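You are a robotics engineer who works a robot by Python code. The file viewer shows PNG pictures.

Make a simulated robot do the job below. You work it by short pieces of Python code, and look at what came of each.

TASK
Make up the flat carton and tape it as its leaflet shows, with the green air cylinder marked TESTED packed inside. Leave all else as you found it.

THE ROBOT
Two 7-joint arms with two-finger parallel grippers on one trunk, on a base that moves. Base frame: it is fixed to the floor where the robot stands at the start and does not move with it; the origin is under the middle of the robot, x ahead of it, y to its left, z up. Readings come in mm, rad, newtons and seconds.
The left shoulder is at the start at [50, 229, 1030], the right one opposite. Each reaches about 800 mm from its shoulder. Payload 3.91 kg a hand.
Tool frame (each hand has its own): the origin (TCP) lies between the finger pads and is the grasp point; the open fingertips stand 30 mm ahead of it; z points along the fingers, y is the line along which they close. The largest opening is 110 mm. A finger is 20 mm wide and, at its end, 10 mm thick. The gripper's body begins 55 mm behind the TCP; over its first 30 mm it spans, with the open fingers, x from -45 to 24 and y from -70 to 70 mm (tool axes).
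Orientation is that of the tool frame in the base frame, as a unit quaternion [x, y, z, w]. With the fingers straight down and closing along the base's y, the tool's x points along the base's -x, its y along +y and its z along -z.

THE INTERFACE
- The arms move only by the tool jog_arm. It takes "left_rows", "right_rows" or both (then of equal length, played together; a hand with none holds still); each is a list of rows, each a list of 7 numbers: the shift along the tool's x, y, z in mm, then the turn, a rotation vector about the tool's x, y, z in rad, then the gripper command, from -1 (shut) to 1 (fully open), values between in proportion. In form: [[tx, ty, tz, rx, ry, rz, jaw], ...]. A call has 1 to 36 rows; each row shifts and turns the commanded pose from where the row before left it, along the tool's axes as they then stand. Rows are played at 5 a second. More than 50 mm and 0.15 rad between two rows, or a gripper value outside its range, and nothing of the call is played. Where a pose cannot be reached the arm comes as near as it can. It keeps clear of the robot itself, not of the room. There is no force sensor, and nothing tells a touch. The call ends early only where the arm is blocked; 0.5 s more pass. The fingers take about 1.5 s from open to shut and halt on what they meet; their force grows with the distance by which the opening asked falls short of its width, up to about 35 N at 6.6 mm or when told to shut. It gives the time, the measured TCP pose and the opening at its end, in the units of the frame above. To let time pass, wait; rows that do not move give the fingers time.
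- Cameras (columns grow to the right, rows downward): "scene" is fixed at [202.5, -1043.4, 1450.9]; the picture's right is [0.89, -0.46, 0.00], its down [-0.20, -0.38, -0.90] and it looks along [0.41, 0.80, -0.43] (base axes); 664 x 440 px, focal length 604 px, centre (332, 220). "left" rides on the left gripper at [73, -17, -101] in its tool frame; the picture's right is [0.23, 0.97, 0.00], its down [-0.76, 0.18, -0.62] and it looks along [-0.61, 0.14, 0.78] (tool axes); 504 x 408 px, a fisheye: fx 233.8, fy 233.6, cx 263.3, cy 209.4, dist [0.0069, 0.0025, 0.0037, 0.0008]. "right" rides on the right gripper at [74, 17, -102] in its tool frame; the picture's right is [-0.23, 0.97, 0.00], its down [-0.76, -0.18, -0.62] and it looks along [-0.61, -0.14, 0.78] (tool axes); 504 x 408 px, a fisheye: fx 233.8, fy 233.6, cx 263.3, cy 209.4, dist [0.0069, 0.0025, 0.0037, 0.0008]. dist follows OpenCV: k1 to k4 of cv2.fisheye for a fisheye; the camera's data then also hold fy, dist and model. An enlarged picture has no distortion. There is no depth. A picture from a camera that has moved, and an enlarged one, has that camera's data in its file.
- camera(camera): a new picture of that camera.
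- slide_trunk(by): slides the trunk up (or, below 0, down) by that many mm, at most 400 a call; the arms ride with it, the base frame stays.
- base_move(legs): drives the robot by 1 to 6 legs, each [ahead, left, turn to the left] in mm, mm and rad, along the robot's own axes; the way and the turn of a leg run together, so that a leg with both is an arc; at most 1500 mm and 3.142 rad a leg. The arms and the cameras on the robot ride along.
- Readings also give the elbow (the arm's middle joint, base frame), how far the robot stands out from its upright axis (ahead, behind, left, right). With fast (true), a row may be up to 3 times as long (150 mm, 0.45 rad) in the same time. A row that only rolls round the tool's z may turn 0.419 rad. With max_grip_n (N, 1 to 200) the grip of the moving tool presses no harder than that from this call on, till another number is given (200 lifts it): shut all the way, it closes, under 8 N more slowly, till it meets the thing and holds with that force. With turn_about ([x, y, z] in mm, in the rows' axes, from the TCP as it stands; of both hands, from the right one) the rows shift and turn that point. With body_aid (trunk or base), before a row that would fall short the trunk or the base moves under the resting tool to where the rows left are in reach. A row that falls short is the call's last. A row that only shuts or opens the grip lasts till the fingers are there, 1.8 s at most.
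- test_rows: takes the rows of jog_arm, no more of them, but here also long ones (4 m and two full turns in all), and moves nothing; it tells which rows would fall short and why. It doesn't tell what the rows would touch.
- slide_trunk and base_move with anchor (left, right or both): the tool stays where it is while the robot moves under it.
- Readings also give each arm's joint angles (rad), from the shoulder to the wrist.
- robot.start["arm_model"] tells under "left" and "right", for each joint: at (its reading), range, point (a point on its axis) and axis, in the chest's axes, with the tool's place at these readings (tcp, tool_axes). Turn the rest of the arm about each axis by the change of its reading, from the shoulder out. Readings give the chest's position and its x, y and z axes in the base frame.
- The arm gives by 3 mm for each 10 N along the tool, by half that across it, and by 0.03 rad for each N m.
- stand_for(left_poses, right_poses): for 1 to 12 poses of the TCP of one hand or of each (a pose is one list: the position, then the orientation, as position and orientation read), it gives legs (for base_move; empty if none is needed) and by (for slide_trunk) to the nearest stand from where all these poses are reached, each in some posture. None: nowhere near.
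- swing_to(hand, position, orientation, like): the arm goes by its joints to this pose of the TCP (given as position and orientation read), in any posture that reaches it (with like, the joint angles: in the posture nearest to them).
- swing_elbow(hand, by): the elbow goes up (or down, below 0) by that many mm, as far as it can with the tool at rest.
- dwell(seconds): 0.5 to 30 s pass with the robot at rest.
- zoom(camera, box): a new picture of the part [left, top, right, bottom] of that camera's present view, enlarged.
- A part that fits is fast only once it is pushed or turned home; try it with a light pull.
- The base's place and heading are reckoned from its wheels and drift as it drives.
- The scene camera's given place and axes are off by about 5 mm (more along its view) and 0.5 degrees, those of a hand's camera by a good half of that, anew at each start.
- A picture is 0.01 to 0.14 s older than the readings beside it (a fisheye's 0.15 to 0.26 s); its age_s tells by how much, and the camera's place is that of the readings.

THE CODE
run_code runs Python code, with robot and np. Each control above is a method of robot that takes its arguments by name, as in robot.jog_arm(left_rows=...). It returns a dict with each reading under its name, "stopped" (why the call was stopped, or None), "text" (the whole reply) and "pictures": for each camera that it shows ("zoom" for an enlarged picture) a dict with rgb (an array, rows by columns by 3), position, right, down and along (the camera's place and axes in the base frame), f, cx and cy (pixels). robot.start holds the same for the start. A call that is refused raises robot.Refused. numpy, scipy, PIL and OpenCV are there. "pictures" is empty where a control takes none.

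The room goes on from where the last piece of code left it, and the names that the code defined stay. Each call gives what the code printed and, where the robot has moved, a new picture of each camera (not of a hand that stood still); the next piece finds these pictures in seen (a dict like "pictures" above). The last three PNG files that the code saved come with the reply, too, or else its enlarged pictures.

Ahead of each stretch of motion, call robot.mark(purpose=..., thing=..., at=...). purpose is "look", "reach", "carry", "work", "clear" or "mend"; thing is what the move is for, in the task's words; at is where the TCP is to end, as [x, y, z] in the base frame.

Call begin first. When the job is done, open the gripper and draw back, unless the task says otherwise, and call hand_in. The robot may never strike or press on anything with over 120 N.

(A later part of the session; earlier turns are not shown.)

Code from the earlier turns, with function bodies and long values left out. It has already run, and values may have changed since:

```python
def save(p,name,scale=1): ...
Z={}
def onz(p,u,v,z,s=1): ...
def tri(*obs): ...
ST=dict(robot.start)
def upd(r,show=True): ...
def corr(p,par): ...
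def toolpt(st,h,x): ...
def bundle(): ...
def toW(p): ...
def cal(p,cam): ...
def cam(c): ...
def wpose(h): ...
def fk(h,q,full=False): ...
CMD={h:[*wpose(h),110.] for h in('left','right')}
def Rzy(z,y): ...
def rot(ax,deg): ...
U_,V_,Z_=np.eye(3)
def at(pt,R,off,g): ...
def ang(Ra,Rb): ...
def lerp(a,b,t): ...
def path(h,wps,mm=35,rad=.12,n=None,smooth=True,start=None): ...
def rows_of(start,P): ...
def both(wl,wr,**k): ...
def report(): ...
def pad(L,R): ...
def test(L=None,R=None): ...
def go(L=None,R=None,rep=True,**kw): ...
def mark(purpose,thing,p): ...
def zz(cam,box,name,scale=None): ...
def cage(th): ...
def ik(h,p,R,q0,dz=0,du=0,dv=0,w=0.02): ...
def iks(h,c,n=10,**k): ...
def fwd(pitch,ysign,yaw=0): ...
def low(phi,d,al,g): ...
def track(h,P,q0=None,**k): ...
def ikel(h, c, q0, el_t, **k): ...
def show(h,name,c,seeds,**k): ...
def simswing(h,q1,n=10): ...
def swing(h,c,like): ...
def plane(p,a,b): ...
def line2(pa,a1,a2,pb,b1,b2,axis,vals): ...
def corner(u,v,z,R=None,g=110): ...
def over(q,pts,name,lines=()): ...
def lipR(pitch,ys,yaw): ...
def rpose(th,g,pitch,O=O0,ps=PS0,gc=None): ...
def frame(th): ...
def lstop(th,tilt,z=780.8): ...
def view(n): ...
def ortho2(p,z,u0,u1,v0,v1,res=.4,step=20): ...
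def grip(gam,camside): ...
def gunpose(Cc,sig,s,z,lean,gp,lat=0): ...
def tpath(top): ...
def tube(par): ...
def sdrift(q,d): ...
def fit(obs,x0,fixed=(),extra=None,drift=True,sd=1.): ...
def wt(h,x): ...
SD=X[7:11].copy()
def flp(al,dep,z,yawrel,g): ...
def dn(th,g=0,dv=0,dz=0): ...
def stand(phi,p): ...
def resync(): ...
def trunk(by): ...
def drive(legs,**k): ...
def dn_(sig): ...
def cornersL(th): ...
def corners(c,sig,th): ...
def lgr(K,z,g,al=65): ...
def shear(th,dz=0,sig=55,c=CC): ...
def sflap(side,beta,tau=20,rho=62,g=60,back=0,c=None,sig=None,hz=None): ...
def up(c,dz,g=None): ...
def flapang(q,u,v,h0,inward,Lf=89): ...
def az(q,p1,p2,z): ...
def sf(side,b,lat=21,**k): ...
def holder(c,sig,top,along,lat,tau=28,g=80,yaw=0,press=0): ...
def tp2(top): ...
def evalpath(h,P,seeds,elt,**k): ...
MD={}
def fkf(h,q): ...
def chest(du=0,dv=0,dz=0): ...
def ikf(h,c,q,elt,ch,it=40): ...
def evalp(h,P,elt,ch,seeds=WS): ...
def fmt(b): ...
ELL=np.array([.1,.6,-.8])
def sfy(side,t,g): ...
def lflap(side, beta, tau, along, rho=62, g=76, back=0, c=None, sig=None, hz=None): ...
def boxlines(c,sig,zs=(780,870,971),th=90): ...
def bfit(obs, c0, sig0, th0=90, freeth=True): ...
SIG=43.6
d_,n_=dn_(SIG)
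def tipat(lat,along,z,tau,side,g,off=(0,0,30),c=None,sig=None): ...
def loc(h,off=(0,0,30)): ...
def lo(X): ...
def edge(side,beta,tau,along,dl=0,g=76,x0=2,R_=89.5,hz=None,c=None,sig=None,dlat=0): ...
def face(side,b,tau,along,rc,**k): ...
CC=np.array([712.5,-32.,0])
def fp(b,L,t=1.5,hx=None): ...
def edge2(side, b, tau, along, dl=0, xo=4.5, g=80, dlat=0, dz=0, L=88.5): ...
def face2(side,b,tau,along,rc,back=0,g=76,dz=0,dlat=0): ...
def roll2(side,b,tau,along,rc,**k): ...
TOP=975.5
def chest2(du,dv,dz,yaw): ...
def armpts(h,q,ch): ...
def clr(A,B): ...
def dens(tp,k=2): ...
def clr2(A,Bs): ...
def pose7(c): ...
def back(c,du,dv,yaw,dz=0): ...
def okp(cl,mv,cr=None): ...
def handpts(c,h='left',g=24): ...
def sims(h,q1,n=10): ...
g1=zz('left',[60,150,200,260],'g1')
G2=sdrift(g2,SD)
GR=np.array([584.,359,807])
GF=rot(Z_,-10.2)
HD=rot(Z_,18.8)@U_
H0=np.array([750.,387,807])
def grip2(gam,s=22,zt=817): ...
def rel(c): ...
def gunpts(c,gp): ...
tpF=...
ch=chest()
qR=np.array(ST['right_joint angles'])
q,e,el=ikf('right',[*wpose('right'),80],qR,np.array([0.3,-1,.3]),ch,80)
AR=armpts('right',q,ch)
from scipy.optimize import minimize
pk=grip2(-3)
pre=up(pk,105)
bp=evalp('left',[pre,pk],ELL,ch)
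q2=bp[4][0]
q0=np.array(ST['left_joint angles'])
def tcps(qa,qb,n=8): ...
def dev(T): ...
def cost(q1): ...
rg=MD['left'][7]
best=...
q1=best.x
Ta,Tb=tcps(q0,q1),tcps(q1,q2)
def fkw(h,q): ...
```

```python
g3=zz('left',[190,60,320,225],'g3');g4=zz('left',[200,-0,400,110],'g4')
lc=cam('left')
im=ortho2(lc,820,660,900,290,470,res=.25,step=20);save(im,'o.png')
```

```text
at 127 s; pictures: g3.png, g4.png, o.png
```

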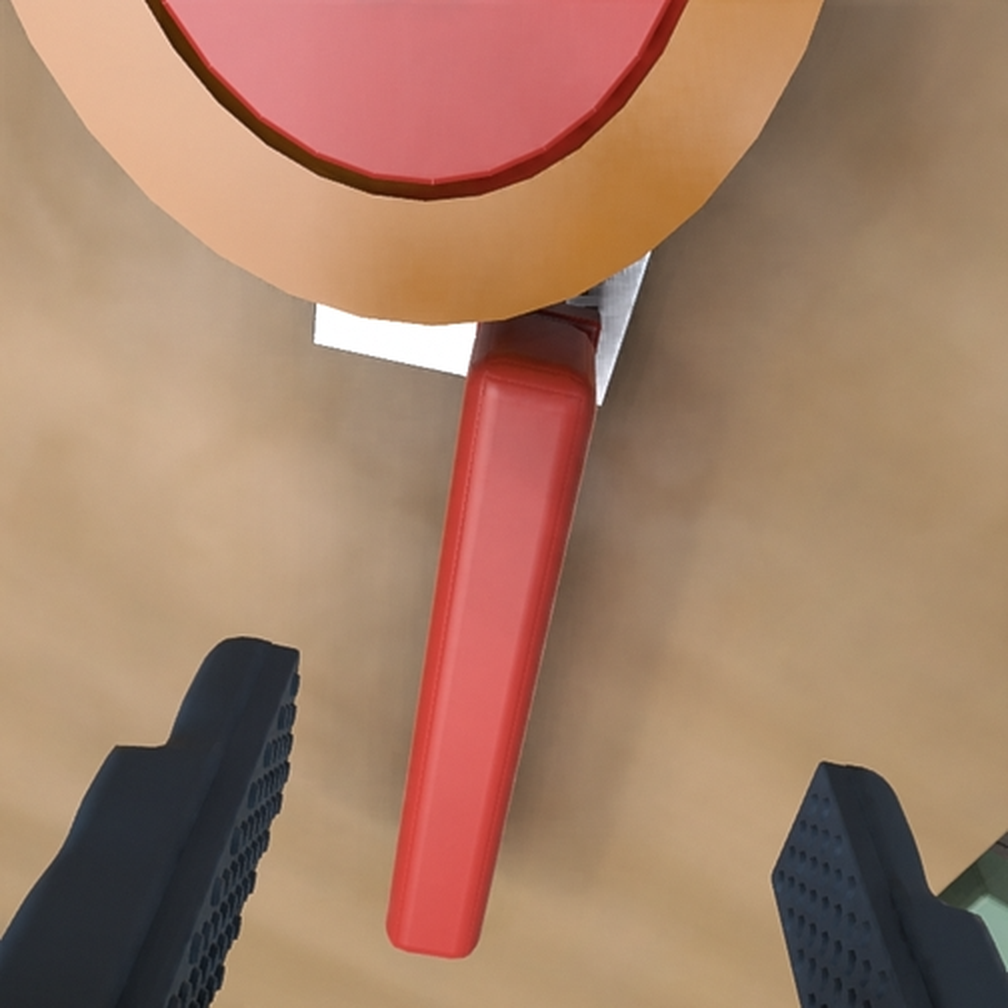

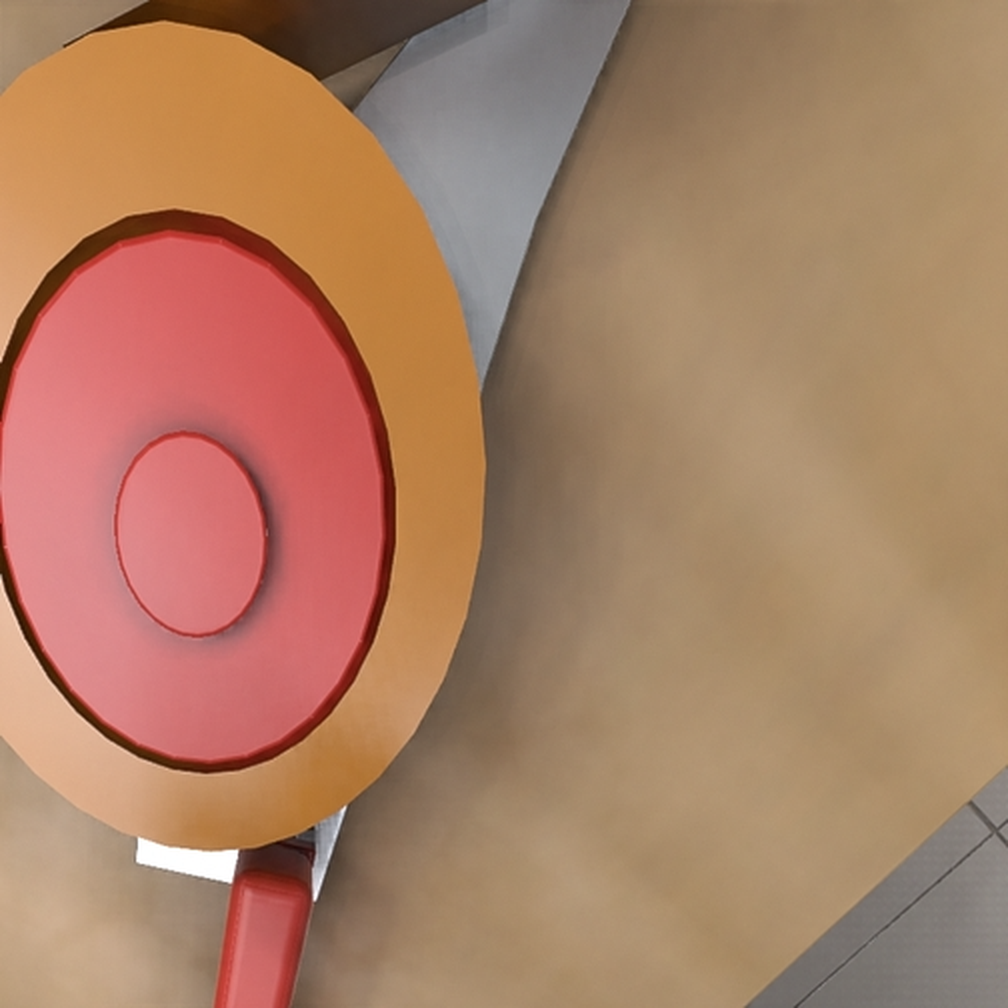

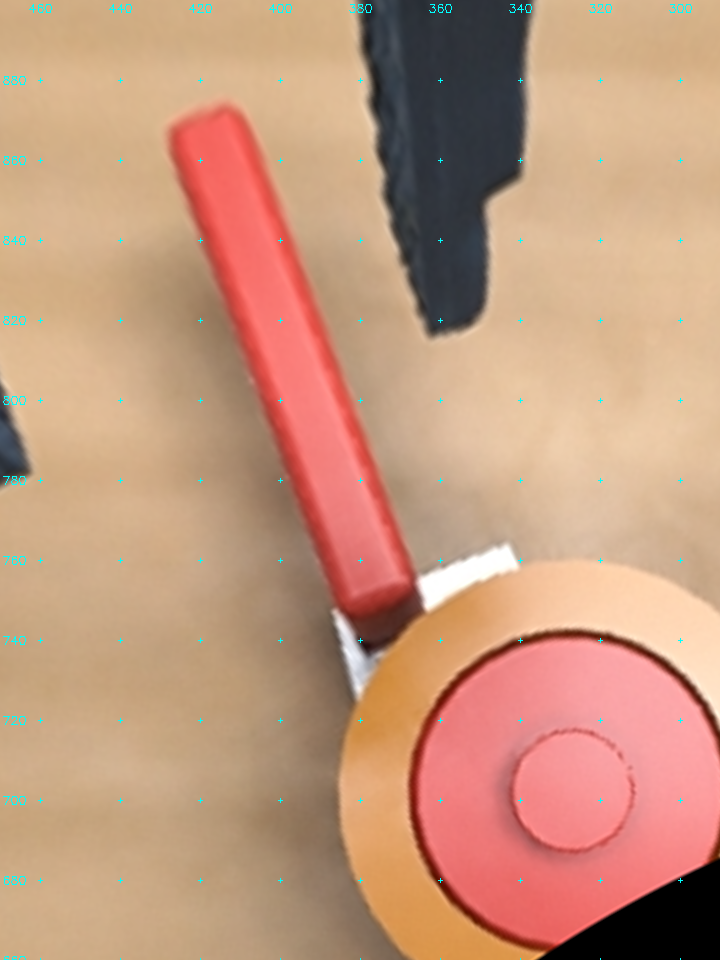

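```python
print('end',tri((g3,432,950),(g1,217,285)),'start',tri((g3,535,378),(g1,568,495)),'hub',tri((g4,191,533),(g1,751,540)),'plate',tri((g3,315,343),(g1,650,375)))
print('scene: end',tri((g3,432,950),(G2,843,148)),'hub',tri((g4,191,533),(G2,516,304)))
for z in (820,828,835): print(z,az(g3,(535,378),(432,950),z),np.linalg.norm(onz(g3,452,470,z)-onz(g3,580,492,z)).round(1),onz(g4,191,533,z).round(1))
print(g3['position'])
s=zz('scene',[100,0,400,260],'s')
over(sdrift(s,SD),[wt('left',[0,33,30]),wt('left',[0,-33,30]),wt('right',[0,45,30])],'s')
```

```text
end (array([861.8, 417.8, 832. ]), [1.9, 1.9]) start (array([745.4, 373. , 842.5]), [1.7, 1.7]) hub (array([699.8, 330.1, 853.7]), [0.2, 0.2]) plate (array([770.4, 342.4, 801.2]), [0.1, 0.1])
scene: end (array([864.4, 418.8, 824.2]), [1.6, 1.6]) hub (array([699.7, 328.8, 838.7]), [0.9, 0.9])
820 (np.float64(20.5), array([750., 375., 820.]), array([870., 420., 820.]), np.float64(128.5)) 22.2 [701.2 326.4 820. ]
828 (np.float64(20.5), array([748., 374., 828.]), array([863., 418., 828.]), np.float64(123.5)) 21.3 [700.9 327.3 828. ]
835 (np.float64(20.5), array([746., 373., 835.]), array([857., 415., 835.]), np.float64(119.1)) 20.6 [700.7 328.  835. ]
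[ 694.138  348.678 1025.361]
at 127 s; pictures: s.png
```

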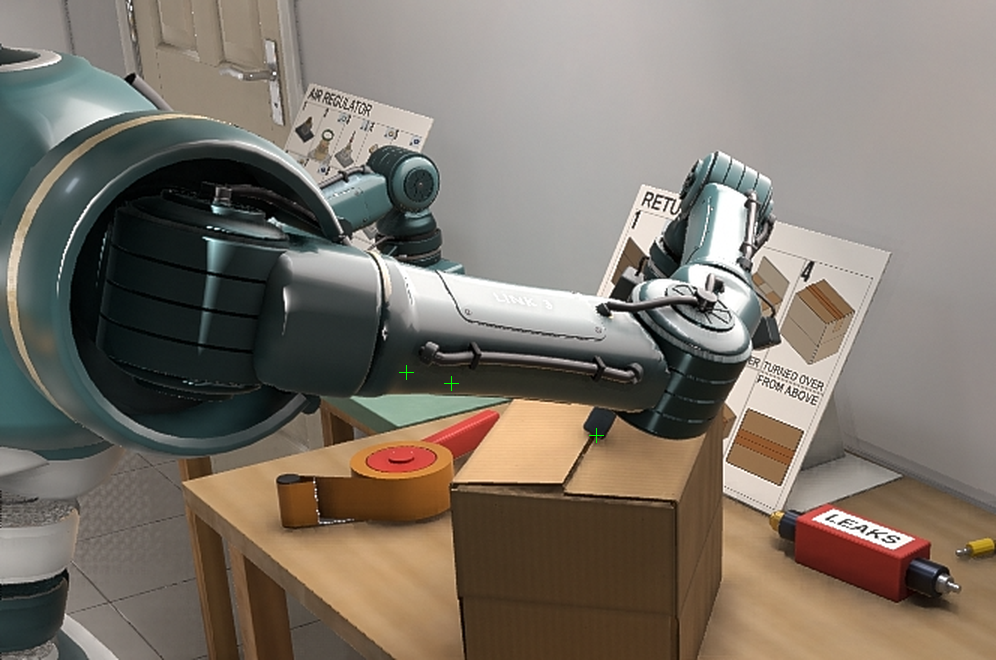

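```python
HD=rot(Z_,20.3)@U_;H0=np.array([749.,374.5,807])
def grip2(gam,s=22,zt=817):
    z=-Z_*np.cos(np.radians(gam))-HD*np.sin(np.radians(gam));R=Rzy(z,np.cross(Z_,HD))
    mid=H0+HD*s;p=mid+z*((zt-807)/z[2]);return [p,R,48]
pk=grip2(-3,23)
P=path('left',[up(pk,50),up(pk,20)],mm=24);P+=path('left',[pk],start=P[-1],mm=10)
test(L=P)
mark('reach','tape gun',pk)
go(L=P)
g3=zz('left',[170,70,350,260],'g3')
over(g3,[wt('left',[10,24,30]),wt('left',[10,-24,30]),wt('left',[0,0,-7])],'g3')
s=zz('scene',[155,130,275,220],'s')
```

```text
every row is in reach
left [768.6 382.1 816.8] err [-1.4 -0.2 -0.2] rot [ 0.    -0.001 -0.001] gap 48.0 q [ 0.77  0.47 -0.38  0.84  0.59 -1.48  0.24] elb [ 464.  332. 1034.]
right [ 743.6  -20.  1004.9] err [0.6 0.6 7.7] rot [ 0.011  0.008 -0.001] gap 80.5 q [ 1.25  0.2  -1.13  1.07  1.62 -1.67 -1.43] elb [ 593. -296. 1134.]
at 129 s; pictures: scene, left, g3.png, s.png
```

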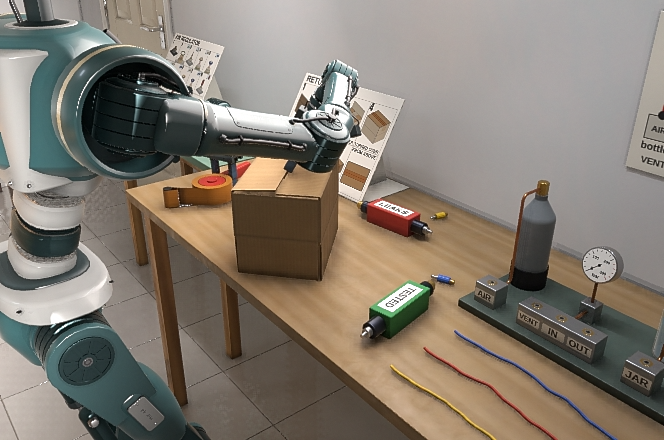

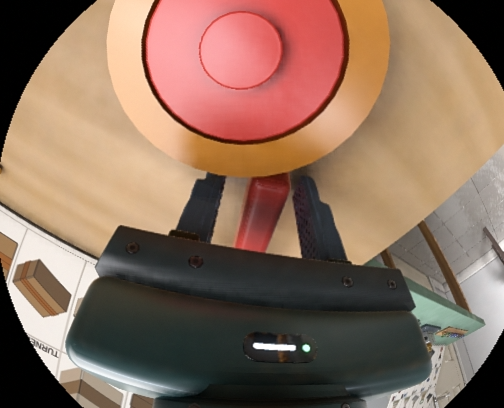

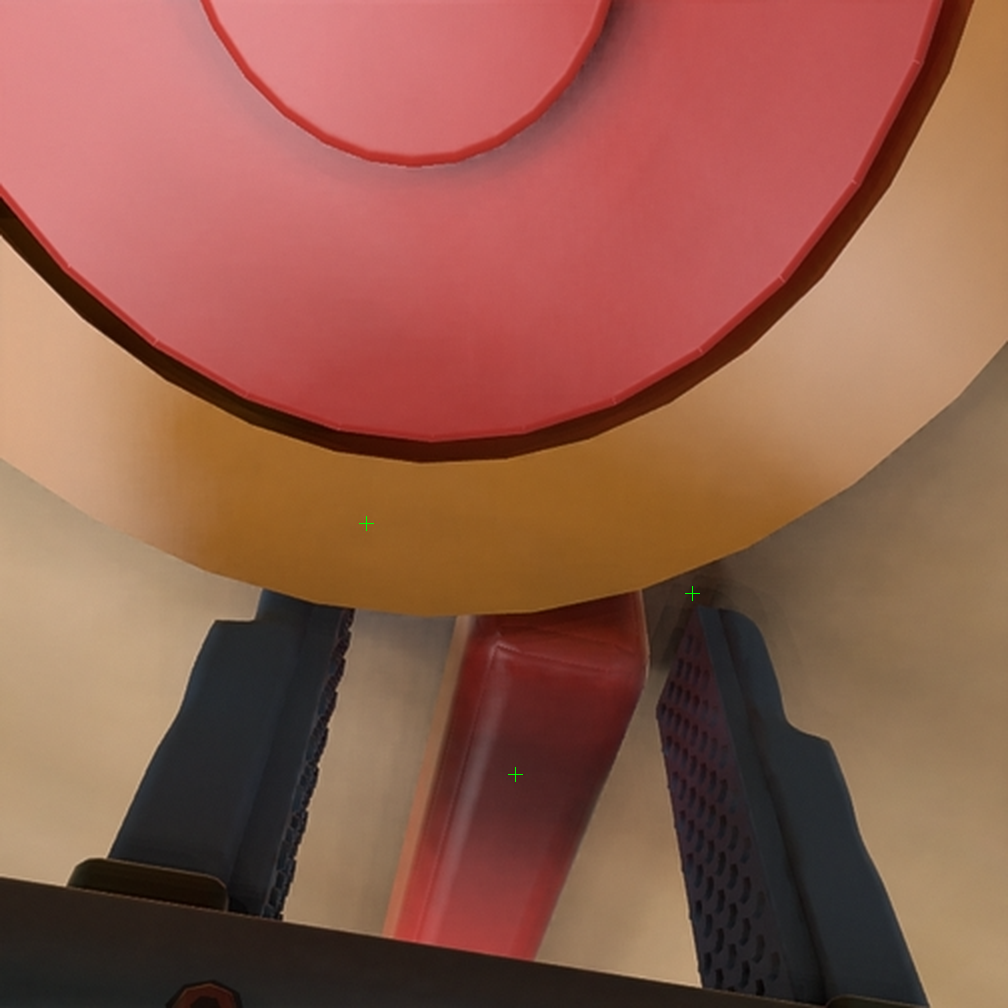

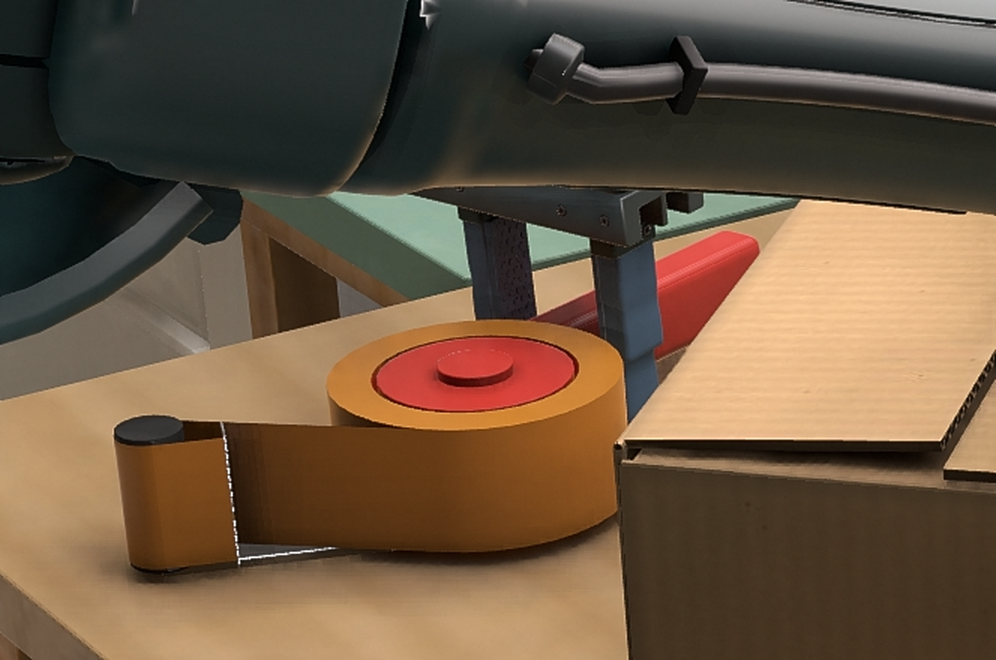

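```python
pk=[pk[0]+pk[1]@[0,1.2,0],pk[1],0]
mark('reach','tape gun',pk)
go(L=[[pk[0],pk[1],40],[pk[0],pk[1],0]][1:]+[[pk[0],pk[1],0]])
r_=upd(robot.jog_arm(left_rows=[[0,0,0,0,0,0,-1]]));report()
ga=zz('left',[100,0,420,260],'ga');sa=zz('scene',[155,130,275,220],'sa');PICK=[*wpose('left'),0]
```

```text
left [769.8 384.6 817.7] err [0.1 1.2 0.7] rot [ 0.    -0.001  0.001] gap 22.0 q [ 0.77  0.47 -0.38  0.84  0.59 -1.48  0.23] elb [ 466.  335. 1031.]
right [ 743.5  -20.1 1004.9] err [0.5 0.5 7.7] rot [ 0.011  0.008 -0.001] gap 80.5 q [ 1.25  0.2  -1.13  1.07  1.62 -1.67 -1.43] elb [ 593. -296. 1134.]
left [769.9 384.6 817.7] err [0.2 1.2 0.7] rot [-0.002 -0.002 -0.001] gap 22.0 q [ 0.77  0.47 -0.38  0.84  0.59 -1.48  0.23] elb [ 466.  335. 1031.]
right [ 743.6  -20.  1004.9] err [0.5 0.6 7.7] rot [ 0.011  0.008 -0.001] gap 80.5 q [ 1.25  0.2  -1.13  1.07  1.62 -1.67 -1.43] elb [ 593. -296. 1134.]
at 130 s; pictures: scene, left, ga.png, sa.png
```

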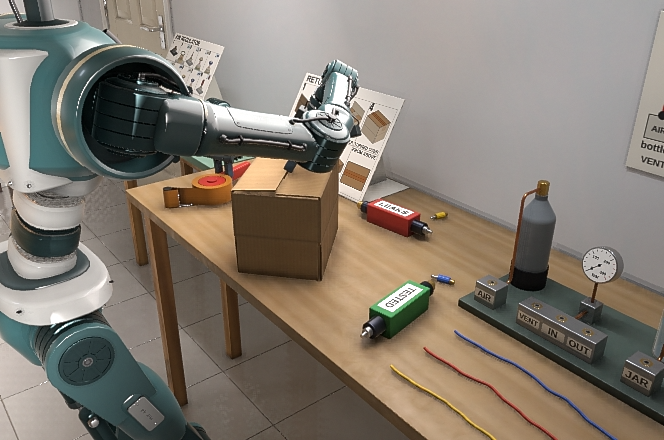

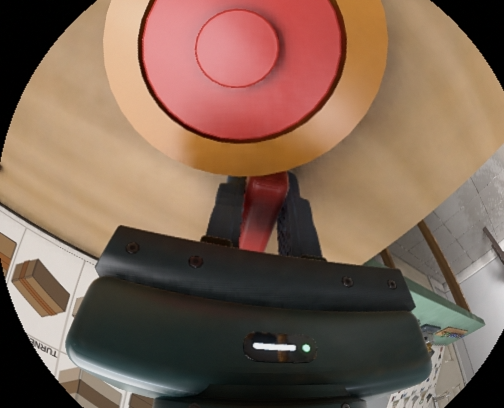

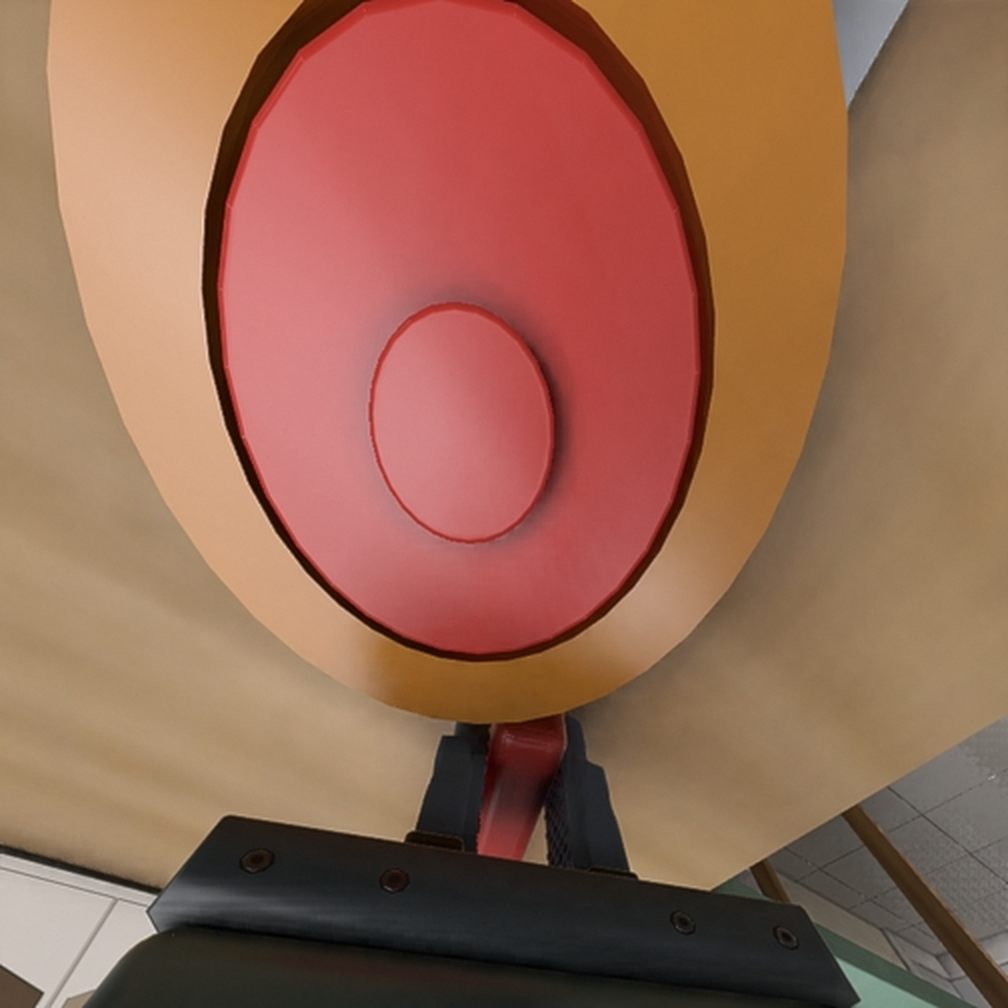

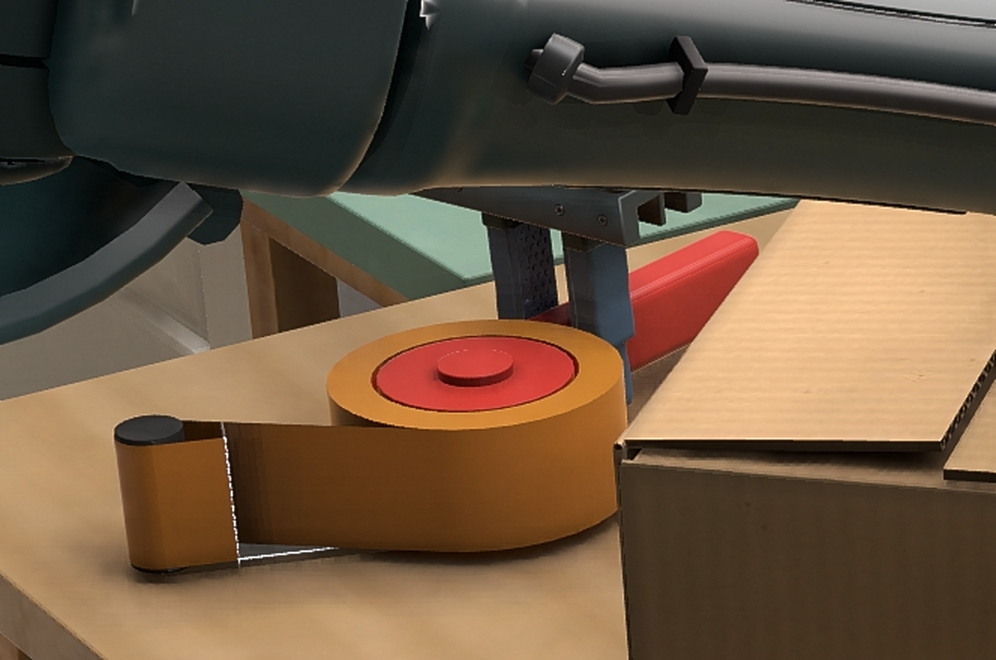

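```python
hub,e=tri((g4,191,533),(ga,463,422),(G2,516,304));print('hub',hub,e)
dS=hub-onz(G2,516,304,hub[2]);print('scene offset',dS.round(1))
for z in(832,835,838): print(z,(onz(G2,112,385,z)+dS).round(1),(onz(G2,203,377,z)+dS).round(1),(onz(G2,203,396,z)+dS).round(1))
for z in(781,784): print('bottom',z,(onz(G2,128,550,z)+dS).round(1),(onz(G2,223,552,z)+dS).round(1))
Lp=Z['l']
print('blade low',[onz(Lp,575,55,z).round(1) for z in(781,784)],'roller low',[onz(Lp,640,20,z).round(1) for z in(784,)])
print(tri((Lp,575,55),(G2,223,552)))
```

```text
hub [700.5 329.5 838.4] [1.1, 1.2, 1.3]
scene offset [ 1.3 -0.2  0. ]
832 [585.4 359.  832. ] [608.8 348.6 832. ] [602.8 335.6 832. ]
835 [582.7 352.2 835. ] [606.1 341.9 835. ] [600.1 329.  835. ]
838 [580.1 345.4 838. ] [603.3 335.1 838. ] [597.4 322.3 838. ]
bottom 781 [582.9 356.3 781. ] [604.4 338.2 781. ]
bottom 784 [580.5 350.1 784. ] [601.9 332.1 784. ]
blade low [array([596. , 326.9, 781. ]), array([597.2, 327.2, 784. ])] roller low [array([574.4, 348.1, 784. ])]
(array([598.3, 327.3, 786.5]), [0.2, 0.2])
at 130 s; pictures: none, as the robot has not moved
```

```python
GR=np.array([581.,349,810]);GF=rot(Z_,-9.3);gp=rel(PICK);print(gp[0].round(1))
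CC=np.array([711.5,-31.,0])
def boxclr(S,top=None):
    top=top or TOP;X=S[0]-np.r_[CC[:2],0];Y=np.stack([np.abs(X@d_)-133.5,np.abs(X@n_)-93.5,X[:,2]-top],1)
    return (np.linalg.norm(np.maximum(Y,0),axis=1)+np.minimum(Y.max(1),0)-S[1]).min()
def gpt(s,z,lean,lat=0,pitch=0):
    c=gunpose(CC,SIG,s,z,lean,gp,lat=-lat)
    if pitch: c=[c[0],rot(d_,pitch)@c[1],0]
    return c
def roller(c):
    F=c[1]@gp[1].T;return c[0]-F@gp[0]
def chk(P,AR,q=None,show=True):
    q=np.array(ST['left_joint angles']) if q is None else q;rg=MD['left'][7];ch=chest()
    for c in P:
        q,e,el=ikf('left',c,q,ELL,ch);G_=gunpts(c,gp);A=armpts('left',q,ch);w=ch[1].T@(c[0]-190*c[1][:,2]-ch[0]);gx=((G_[0]-ch[0])@ch[1])[:,0].min()
        if show: print(lo(c[0]).round(0),'rol',lo(roller(c)).round(0),'e%.0f m%.2f'%(e,np.minimum(q-rg[:,0],rg[:,1]-q).min()),q.round(1),'box %d/%d right %d/%d wx %d gx %d low %d'%(boxclr(G_),boxclr(A),clr(AR,G_),clr(AR,A),w[0],gx,(G_[0][:,2]-G_[1]).min()))
    return q
start=gpt(-166,TOP-58,-38)
def mid(p,t): c=lerp(PICK,start,t);return [np.array(p,float),c[1],0]
def LZ(lat,al,z): return CC+lat*n_+al*d_+Z_*z
wl=[up(PICK,45),mid([745,330,1010],.25),mid(LZ(-150,60,1175),.6),mid(LZ(-62,-55,1215),.85),gpt(-150,TOP+42,-36,lat=-8),gpt(-168,TOP-5,-38),start]
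P=path('left',wl,mm=42,rad=.13,start=PICK);print(len(P));chk(P,AR)
```

```text
[180.7  65.6   7.7]
22
[-261.  329.  859.] rol [-365.  168.  851.] e0 m0.42 [ 0.8  0.5 -0.4  0.9  0.6 -1.6  0.3] box 154/183 right 284/283 wx 558 gx 376 low 821
[-259.  324.  900.] rol [-372.  170.  874.] e0 m0.36 [ 0.7  0.6 -0.3  1.2  0.7 -1.6  0.3] box 153/178 right 271/276 wx 537 gx 373 low 846
[-253.  310.  941.] rol [-373.  167.  895.] e0 m0.33 [ 0.7  0.6 -0.2  1.4  0.7 -1.7  0.3] box 145/170 right 255/266 wx 511 gx 368 low 867
[-246.  292.  979.] rol [-370.  160.  914.] e0 m0.31 [ 0.6  0.6 -0.2  1.6  0.7 -1.7  0.3] box 134/163 right 240/259 wx 483 gx 363 low 886
[-238.  272. 1012.] rol [-364.  153.  928.] e0 m0.31 [ 0.6  0.6 -0.1  1.7  0.8 -1.7  0.3] box 123/144 right 225/241 wx 456 gx 361 low 901
[-229.  249. 1042.] rol [-355.  141.  943.] e0 m0.30 [ 0.6  0.6 -0.1  1.8  0.8 -1.7  0.3] box 114/131 right 211/224 wx 432 gx 356 low 917
[-220.  220. 1070.] rol [-343.  124.  958.] e0 m0.30 [ 0.5  0.7 -0.1  2.   0.9 -1.7  0.3] box 111/125 right 198/208 wx 405 gx 350 low 932
[-208.  188. 1097.] rol [-329.  104.  972.] e0 m0.31 [ 0.5  0.7 -0.1  2.1  0.9 -1.7  0.4] box 113/129 right 188/194 wx 377 gx 343 low 947
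[-196.  153. 1122.] rol [-311.   83.  985.] e0 m0.30 [ 0.6  0.6 -0.1  2.2  0.9 -1.7  0.5] box 116/144 right 181/174 wx 350 gx 336 low 961
[-181.  118. 1144.] rol [-290.   61.  996.] e0 m0.20 [ 0.6  0.6 -0.2  2.3  0.9 -1.7  0.5] box 116/160 right 163/154 wx 326 gx 332 low 973
[-165.   85. 1162.] rol [-266.   41. 1005.] e0 m0.12 [ 0.6  0.6 -0.2  2.4  0.9 -1.6  0.6] box 114/174 right 146/140 wx 305 gx 332 low 983
[-146.   54. 1178.] rol [-238.   24. 1012.] e0 m0.06 [ 0.7  0.6 -0.3  2.5  0.8 -1.6  0.6] box 106/183 right 133/133 wx 289 gx 337 low 990
[-124.   25. 1192.] rol [-202.   12. 1017.] e0 m0.03 [ 0.7  0.5 -0.4  2.5  0.7 -1.5  0.6] box 88/194 right 121/131 wx 278 gx 344 low 997
[ -99.   -5. 1205.] rol [-163.   -1. 1024.] e0 m0.02 [ 0.8  0.4 -0.5  2.5  0.6 -1.5  0.6] box 57/206 right 106/125 wx 270 gx 344 low 1005
[ -75.  -36. 1213.] rol [-122.  -16. 1028.] e0 m0.03 [ 0.7  0.4 -0.6  2.5  0.5 -1.4  0.6] box 37/188 right 89/106 wx 264 gx 345 low 1010
[ -55.  -68. 1215.] rol [ -86.  -37. 1028.] e0 m0.04 [ 0.7  0.3 -0.7  2.5  0.3 -1.3  0.5] box 36/169 right 62/89 wx 256 gx 340 low 1012
[ -39. -111. 1213.] rol [ -59.  -72. 1026.] e0 m0.05 [ 0.7  0.2 -0.8  2.5  0.2 -1.3  0.5] box 35/154 right 58/76 wx 238 gx 321 low 1011
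[ -28. -155. 1210.] rol [ -36. -110. 1023.] e0 m0.07 [ 0.6  0.1 -1.   2.4 -0.  -1.2  0.5] box 33/144 right 73/69 wx 216 gx 298 low 1009
[ -19. -193. 1205.] rol [ -16. -142. 1019.] e0 m0.11 [ 0.6 -0.  -1.1  2.4 -0.1 -1.2  0.4] box 31/140 right 67/42 wx 198 gx 278 low 1006
[ -11. -218. 1185.] rol [  -3. -162. 1001.] e0 m0.16 [ 0.5 -0.  -1.2  2.4 -0.3 -1.1  0.4] box 25/131 right 45/31 wx 186 gx 266 low 988
[  -8. -228. 1142.] rol [  -0. -168.  959.] e0 m0.22 [ 0.4  0.  -1.2  2.3 -0.4 -0.9  0.5] box 21/105 right 31/55 wx 181 gx 262 low 946
[  -8. -226. 1100.] rol [   0. -166.  918.] e0 m0.27 [ 0.3  0.1 -1.3  2.2 -0.5 -0.8  0.6] box 19/83 right 41/91 wx 183 gx 263 low 904
at 130 s; pictures: none, as the robot has not moved
```

```python
start=gpt(-163,TOP-58,-35)
wl=[up(PICK,45),mid([752,320,1010],.25),mid(LZ(-108,70,1168),.6),mid(LZ(-34,-60,1200),.85),gpt(-146,TOP+36,-33,lat=-3),gpt(-165,TOP-5,-35),start]
P=path('left',wl,mm=42,rad=.13,start=PICK);print(len(P));chk(P,AR)
mark('reach','tape gun (right elbow out of its way)',CMD['right'])
r_=upd(robot.swing_elbow(hand='right',by=100));report()
```

```text
21
[-261.  329.  860.] rol [-365.  168.  852.] e0 m0.42 [ 0.8  0.5 -0.4  0.9  0.6 -1.6  0.3] box 154/183 right 284/283 wx 558 gx 376 low 821
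[-258.  324.  900.] rol [-370.  170.  875.] e0 m0.36 [ 0.7  0.6 -0.3  1.2  0.7 -1.6  0.3] box 152/177 right 269/275 wx 538 gx 374 low 846
[-249.  310.  941.] rol [-368.  165.  896.] e0 m0.33 [ 0.7  0.6 -0.3  1.4  0.7 -1.7  0.3] box 141/167 right 251/263 wx 513 gx 370 low 868
[-238.  290.  979.] rol [-360.  157.  915.] e0 m0.31 [ 0.6  0.6 -0.2  1.5  0.8 -1.7  0.3] box 125/157 right 231/252 wx 488 gx 367 low 887
[-226.  270. 1012.] rol [-350.  149.  929.] e0 m0.32 [ 0.6  0.6 -0.2  1.7  0.8 -1.7  0.3] box 110/135 right 212/231 wx 464 gx 366 low 902
[-212.  248. 1041.] rol [-336.  138.  944.] e0 m0.32 [ 0.6  0.6 -0.2  1.8  0.8 -1.7  0.3] box 97/120 right 194/210 wx 443 gx 365 low 917
[-197.  222. 1069.] rol [-319.  123.  958.] e0 m0.33 [ 0.6  0.6 -0.2  1.9  0.9 -1.7  0.4] box 90/112 right 175/190 wx 421 gx 364 low 932
[-179.  192. 1096.] rol [-298.  105.  972.] e0 m0.34 [ 0.6  0.6 -0.2  2.   0.9 -1.7  0.4] box 89/116 right 160/168 wx 400 gx 363 low 946
[-160.  160. 1120.] rol [-274.   85.  984.] e0 m0.36 [ 0.7  0.6 -0.2  2.1  0.9 -1.6  0.5] box 89/132 right 146/144 wx 379 gx 363 low 959
[-141.  126. 1141.] rol [-248.   65.  994.] e0 m0.31 [ 0.7  0.6 -0.3  2.2  0.8 -1.6  0.5] box 88/148 right 122/121 wx 358 gx 363 low 970
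[-121.   93. 1159.] rol [-220.   44. 1001.] e0 m0.24 [ 0.7  0.5 -0.4  2.3  0.8 -1.6  0.6] box 83/155 right 102/103 wx 339 gx 364 low 978
[-102.   60. 1172.] rol [-191.   26. 1005.] e0 m0.19 [ 0.7  0.5 -0.4  2.3  0.7 -1.5  0.6] box 68/168 right 88/95 wx 322 gx 368 low 983
[ -81.   26. 1184.] rol [-156.    8. 1008.] e0 m0.15 [ 0.8  0.4 -0.5  2.4  0.6 -1.5  0.6] box 42/182 right 79/95 wx 306 gx 372 low 988
[ -60.   -9. 1194.] rol [-119.  -11. 1011.] e0 m0.13 [ 0.8  0.4 -0.6  2.4  0.5 -1.4  0.6] box 19/175 right 68/86 wx 293 gx 365 low 992
[ -40.  -46. 1199.] rol [ -83.  -31. 1012.] e0 m0.12 [ 0.7  0.3 -0.7  2.4  0.4 -1.3  0.6] box 20/158 right 53/71 wx 280 gx 358 low 995
[ -26.  -84. 1200.] rol [ -54.  -59. 1011.] e0 m0.12 [ 0.7  0.2 -0.8  2.4  0.2 -1.2  0.5] box 20/143 right 40/61 wx 264 gx 344 low 995
[ -18. -130. 1200.] rol [ -32.  -97. 1011.] e0 m0.12 [ 0.6  0.1 -0.9  2.4  0.1 -1.2  0.5] box 20/132 right 62/58 wx 239 gx 319 low 996
[ -13. -172. 1199.] rol [ -13. -132. 1011.] e0 m0.13 [ 0.6  0.  -1.   2.4 -0.1 -1.1  0.5] box 21/131 right 60/53 wx 216 gx 294 low 997
[  -9. -202. 1189.] rol [  -1. -157. 1002.] e0 m0.16 [ 0.5 -0.  -1.1  2.4 -0.2 -1.1  0.5] box 22/128 right 58/36 wx 199 gx 275 low 989
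[  -8. -215. 1146.] rol [   0. -165.  960.] e0 m0.21 [ 0.4  0.1 -1.2  2.3 -0.3 -0.9  0.5] box 18/102 right 43/57 wx 190 gx 268 low 946
[  -8. -213. 1103.] rol [   0. -163.  918.] e0 m0.26 [ 0.3  0.1 -1.2  2.2 -0.4 -0.8  0.6] box 16/77 right 51/91 wx 192 gx 270 low 904
left [770.3 384.4 817.8] err [0.6 1.  0.8] rot [-0.002 -0.002 -0.001] gap 22.0 q [ 0.77  0.46 -0.36  0.84  0.57 -1.48  0.22] elb [ 462.  331. 1033.]
right [ 743.7  -19.8 1004.8] err [0.7 0.8 7.6] rot [ 0.013  0.007 -0.004] gap 80.5 q [ 1.61  0.23 -1.83  1.07  2.24 -1.33 -1.56] elb [ 606. -302. 1229.]
at 131 s; pictures: scene
```

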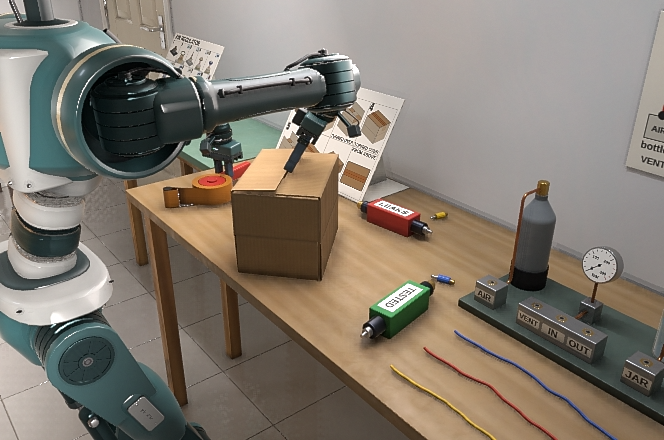

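```python
AR=armpts('right',np.array(ST['right_joint angles']),chest())
P=path('left',wl,mm=42,rad=.13,start=PICK)
test(L=P)
mark('carry','tape gun',start)
go(L=[up(PICK,12)]+P[:11])
gb=zz('left',[100,0,420,260],'gb');s=zz('scene',[100,0,400,260],'s')
```

```text
every row is in reach
left [ 696.   120.6 1157.9] err [ 0.9  0.1 -0.7] rot [ 0.001 -0.002 -0.001] gap 22.0 q [ 0.67  0.41 -0.27  2.27  0.72 -1.68  0.48] elb [ 449.  314. 1010.]
right [ 743.8  -19.8 1004.8] err [0.8 0.7 7.6] rot [ 0.01   0.009 -0.001] gap 80.5 q [ 1.61  0.23 -1.83  1.07  2.24 -1.33 -1.56] elb [ 606. -302. 1229.]
at 135 s; pictures: scene, left, gb.png, s.png
```

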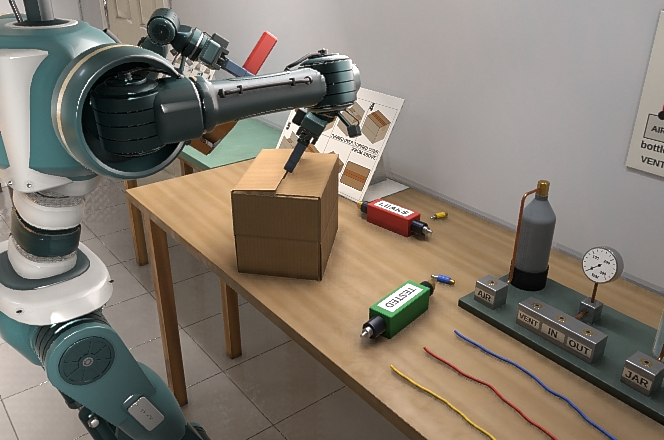

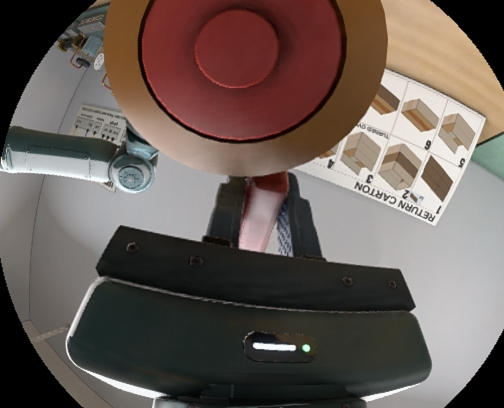

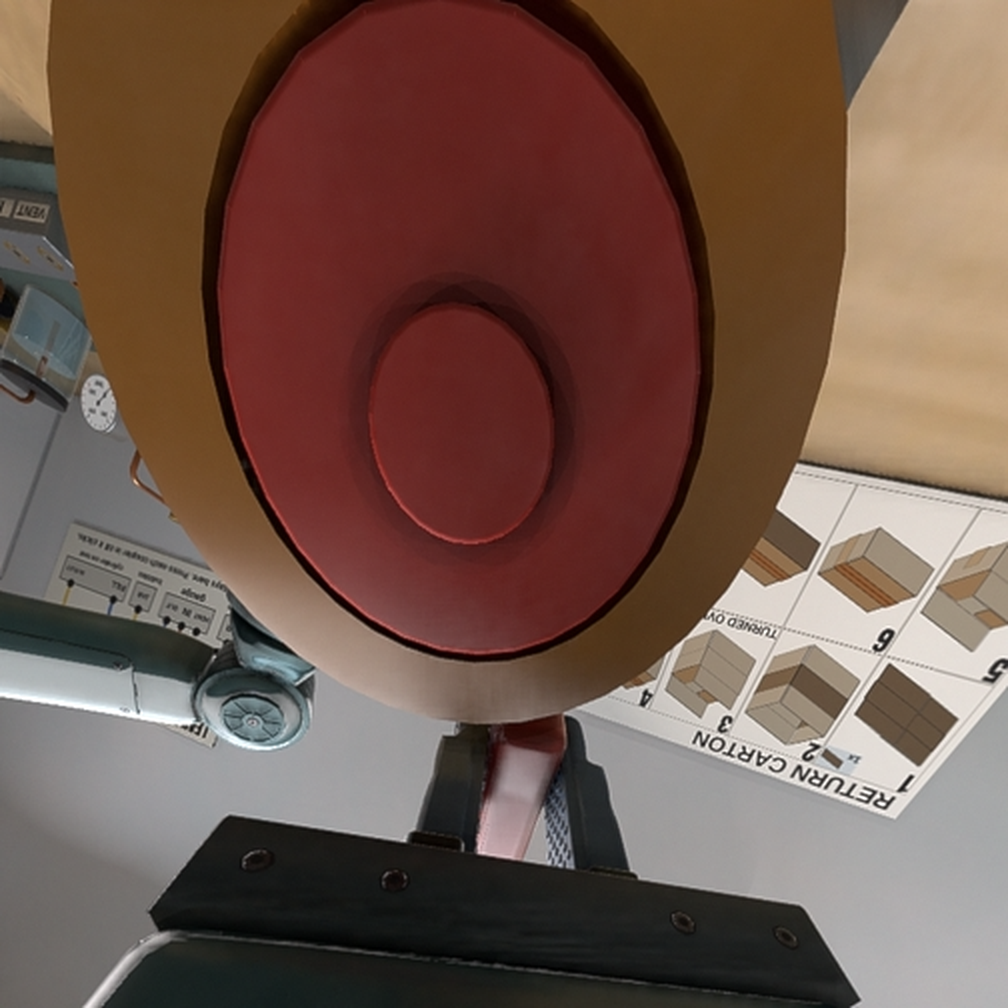

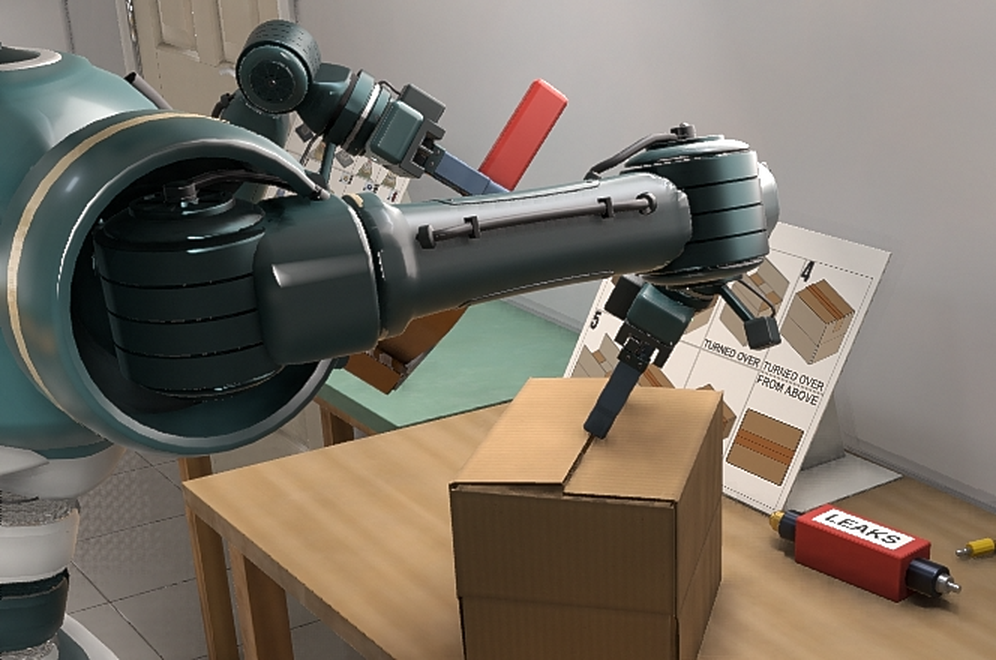

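```python
go(L=P[11:19])
def gw(p):
    c=[*wpose('left'),0];F=c[1]@gp[1].T;return c[0]-F@gp[0]+F@np.array(p,float)
s=zz('scene',[215,95,355,235],'s');r=zz('right',[330,40,504,260],'r')
pts=[gw([0,0,26]),gw([0,0,-26]),gw([21.2,-17.8,24]),gw([21.2,-17.8,-24]),gw([121,0,28])]
K=corners(CC,SIG,88)
ln=[(CC-133.5*d_+Z_*TOP-93*n_,CC-133.5*d_+Z_*TOP+93*n_),(CC-133.5*d_+Z_*TOP,CC+Z_*TOP)]
over(sdrift(s,SD),pts,'s',ln);over(r,pts,'r',ln);print(lo(gw([0,0,0])))
```

```text
left [ 558.3 -163.3 1188.4] err [-0.3  0.7 -0.3] rot [-0.     0.005  0.002] gap 22.0 q [ 0.48 -0.02 -1.1   2.36 -0.2  -1.07  0.45] elb [422. 175. 952.]
right [ 743.8  -19.9 1004.9] err [0.7 0.6 7.7] rot [ 0.011  0.008 -0.001] gap 80.5 q [ 1.61  0.23 -1.83  1.07  2.24 -1.33 -1.56] elb [ 606. -302. 1229.]
[  -2.8 -156.9 1001.5]
at 137 s; pictures: scene, left, s.png, r.png
```

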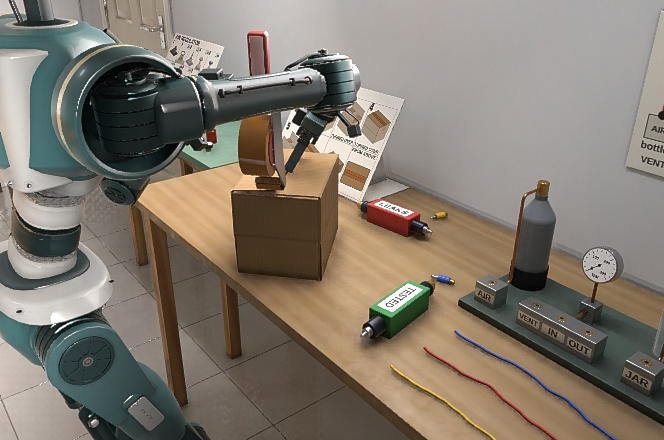

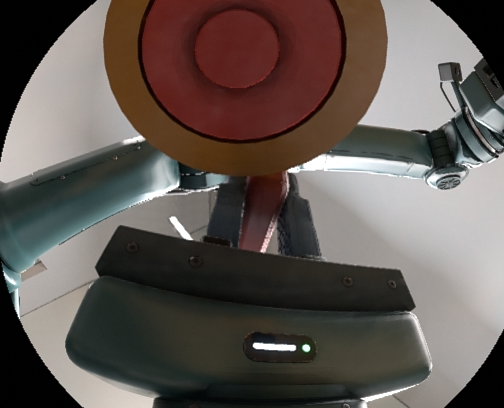

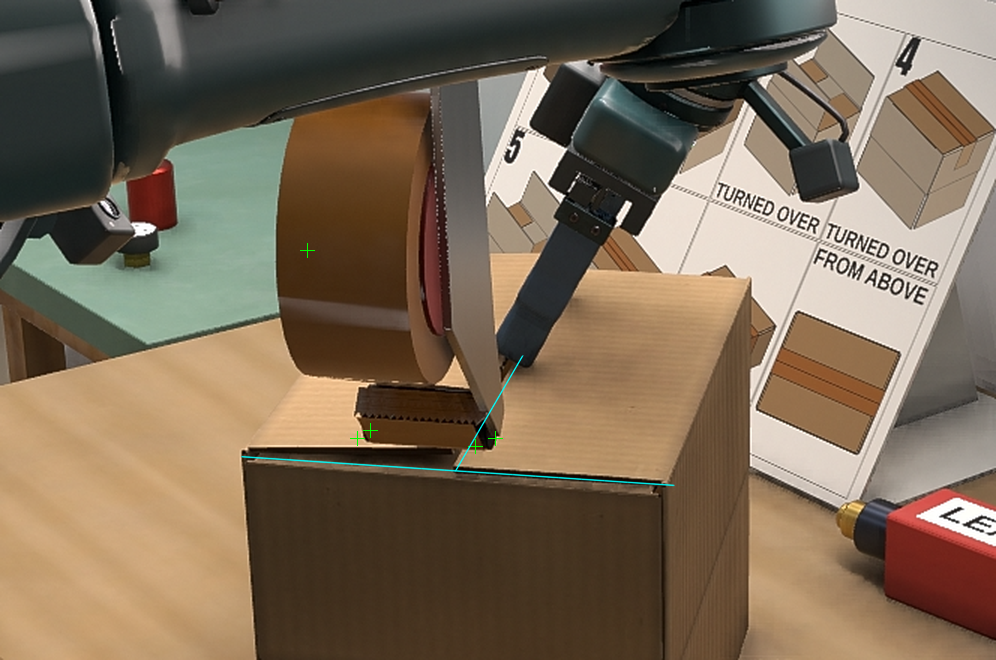

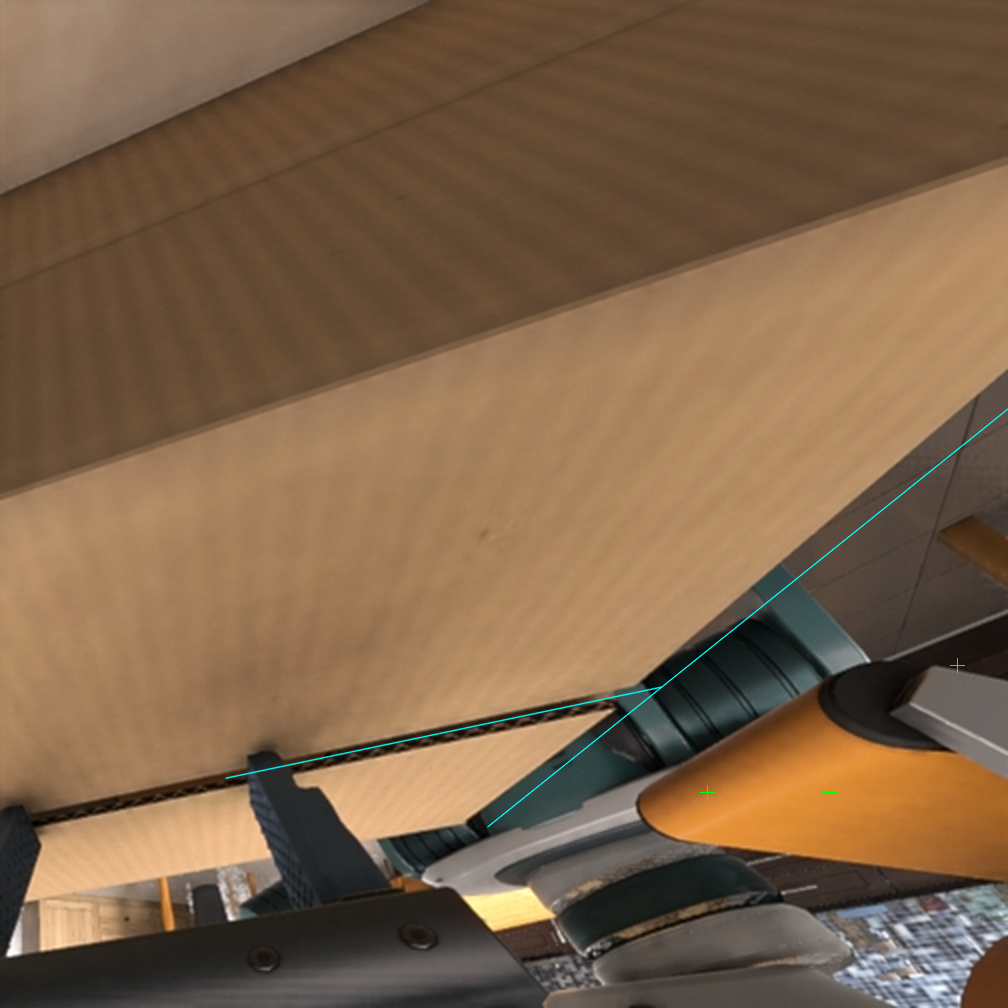

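```python
s=zz('scene',[250,165,300,205],'s');r=zz('right',[420,130,504,230],'r')
```

```text
at 137 s; pictures: s.png, r.png
```

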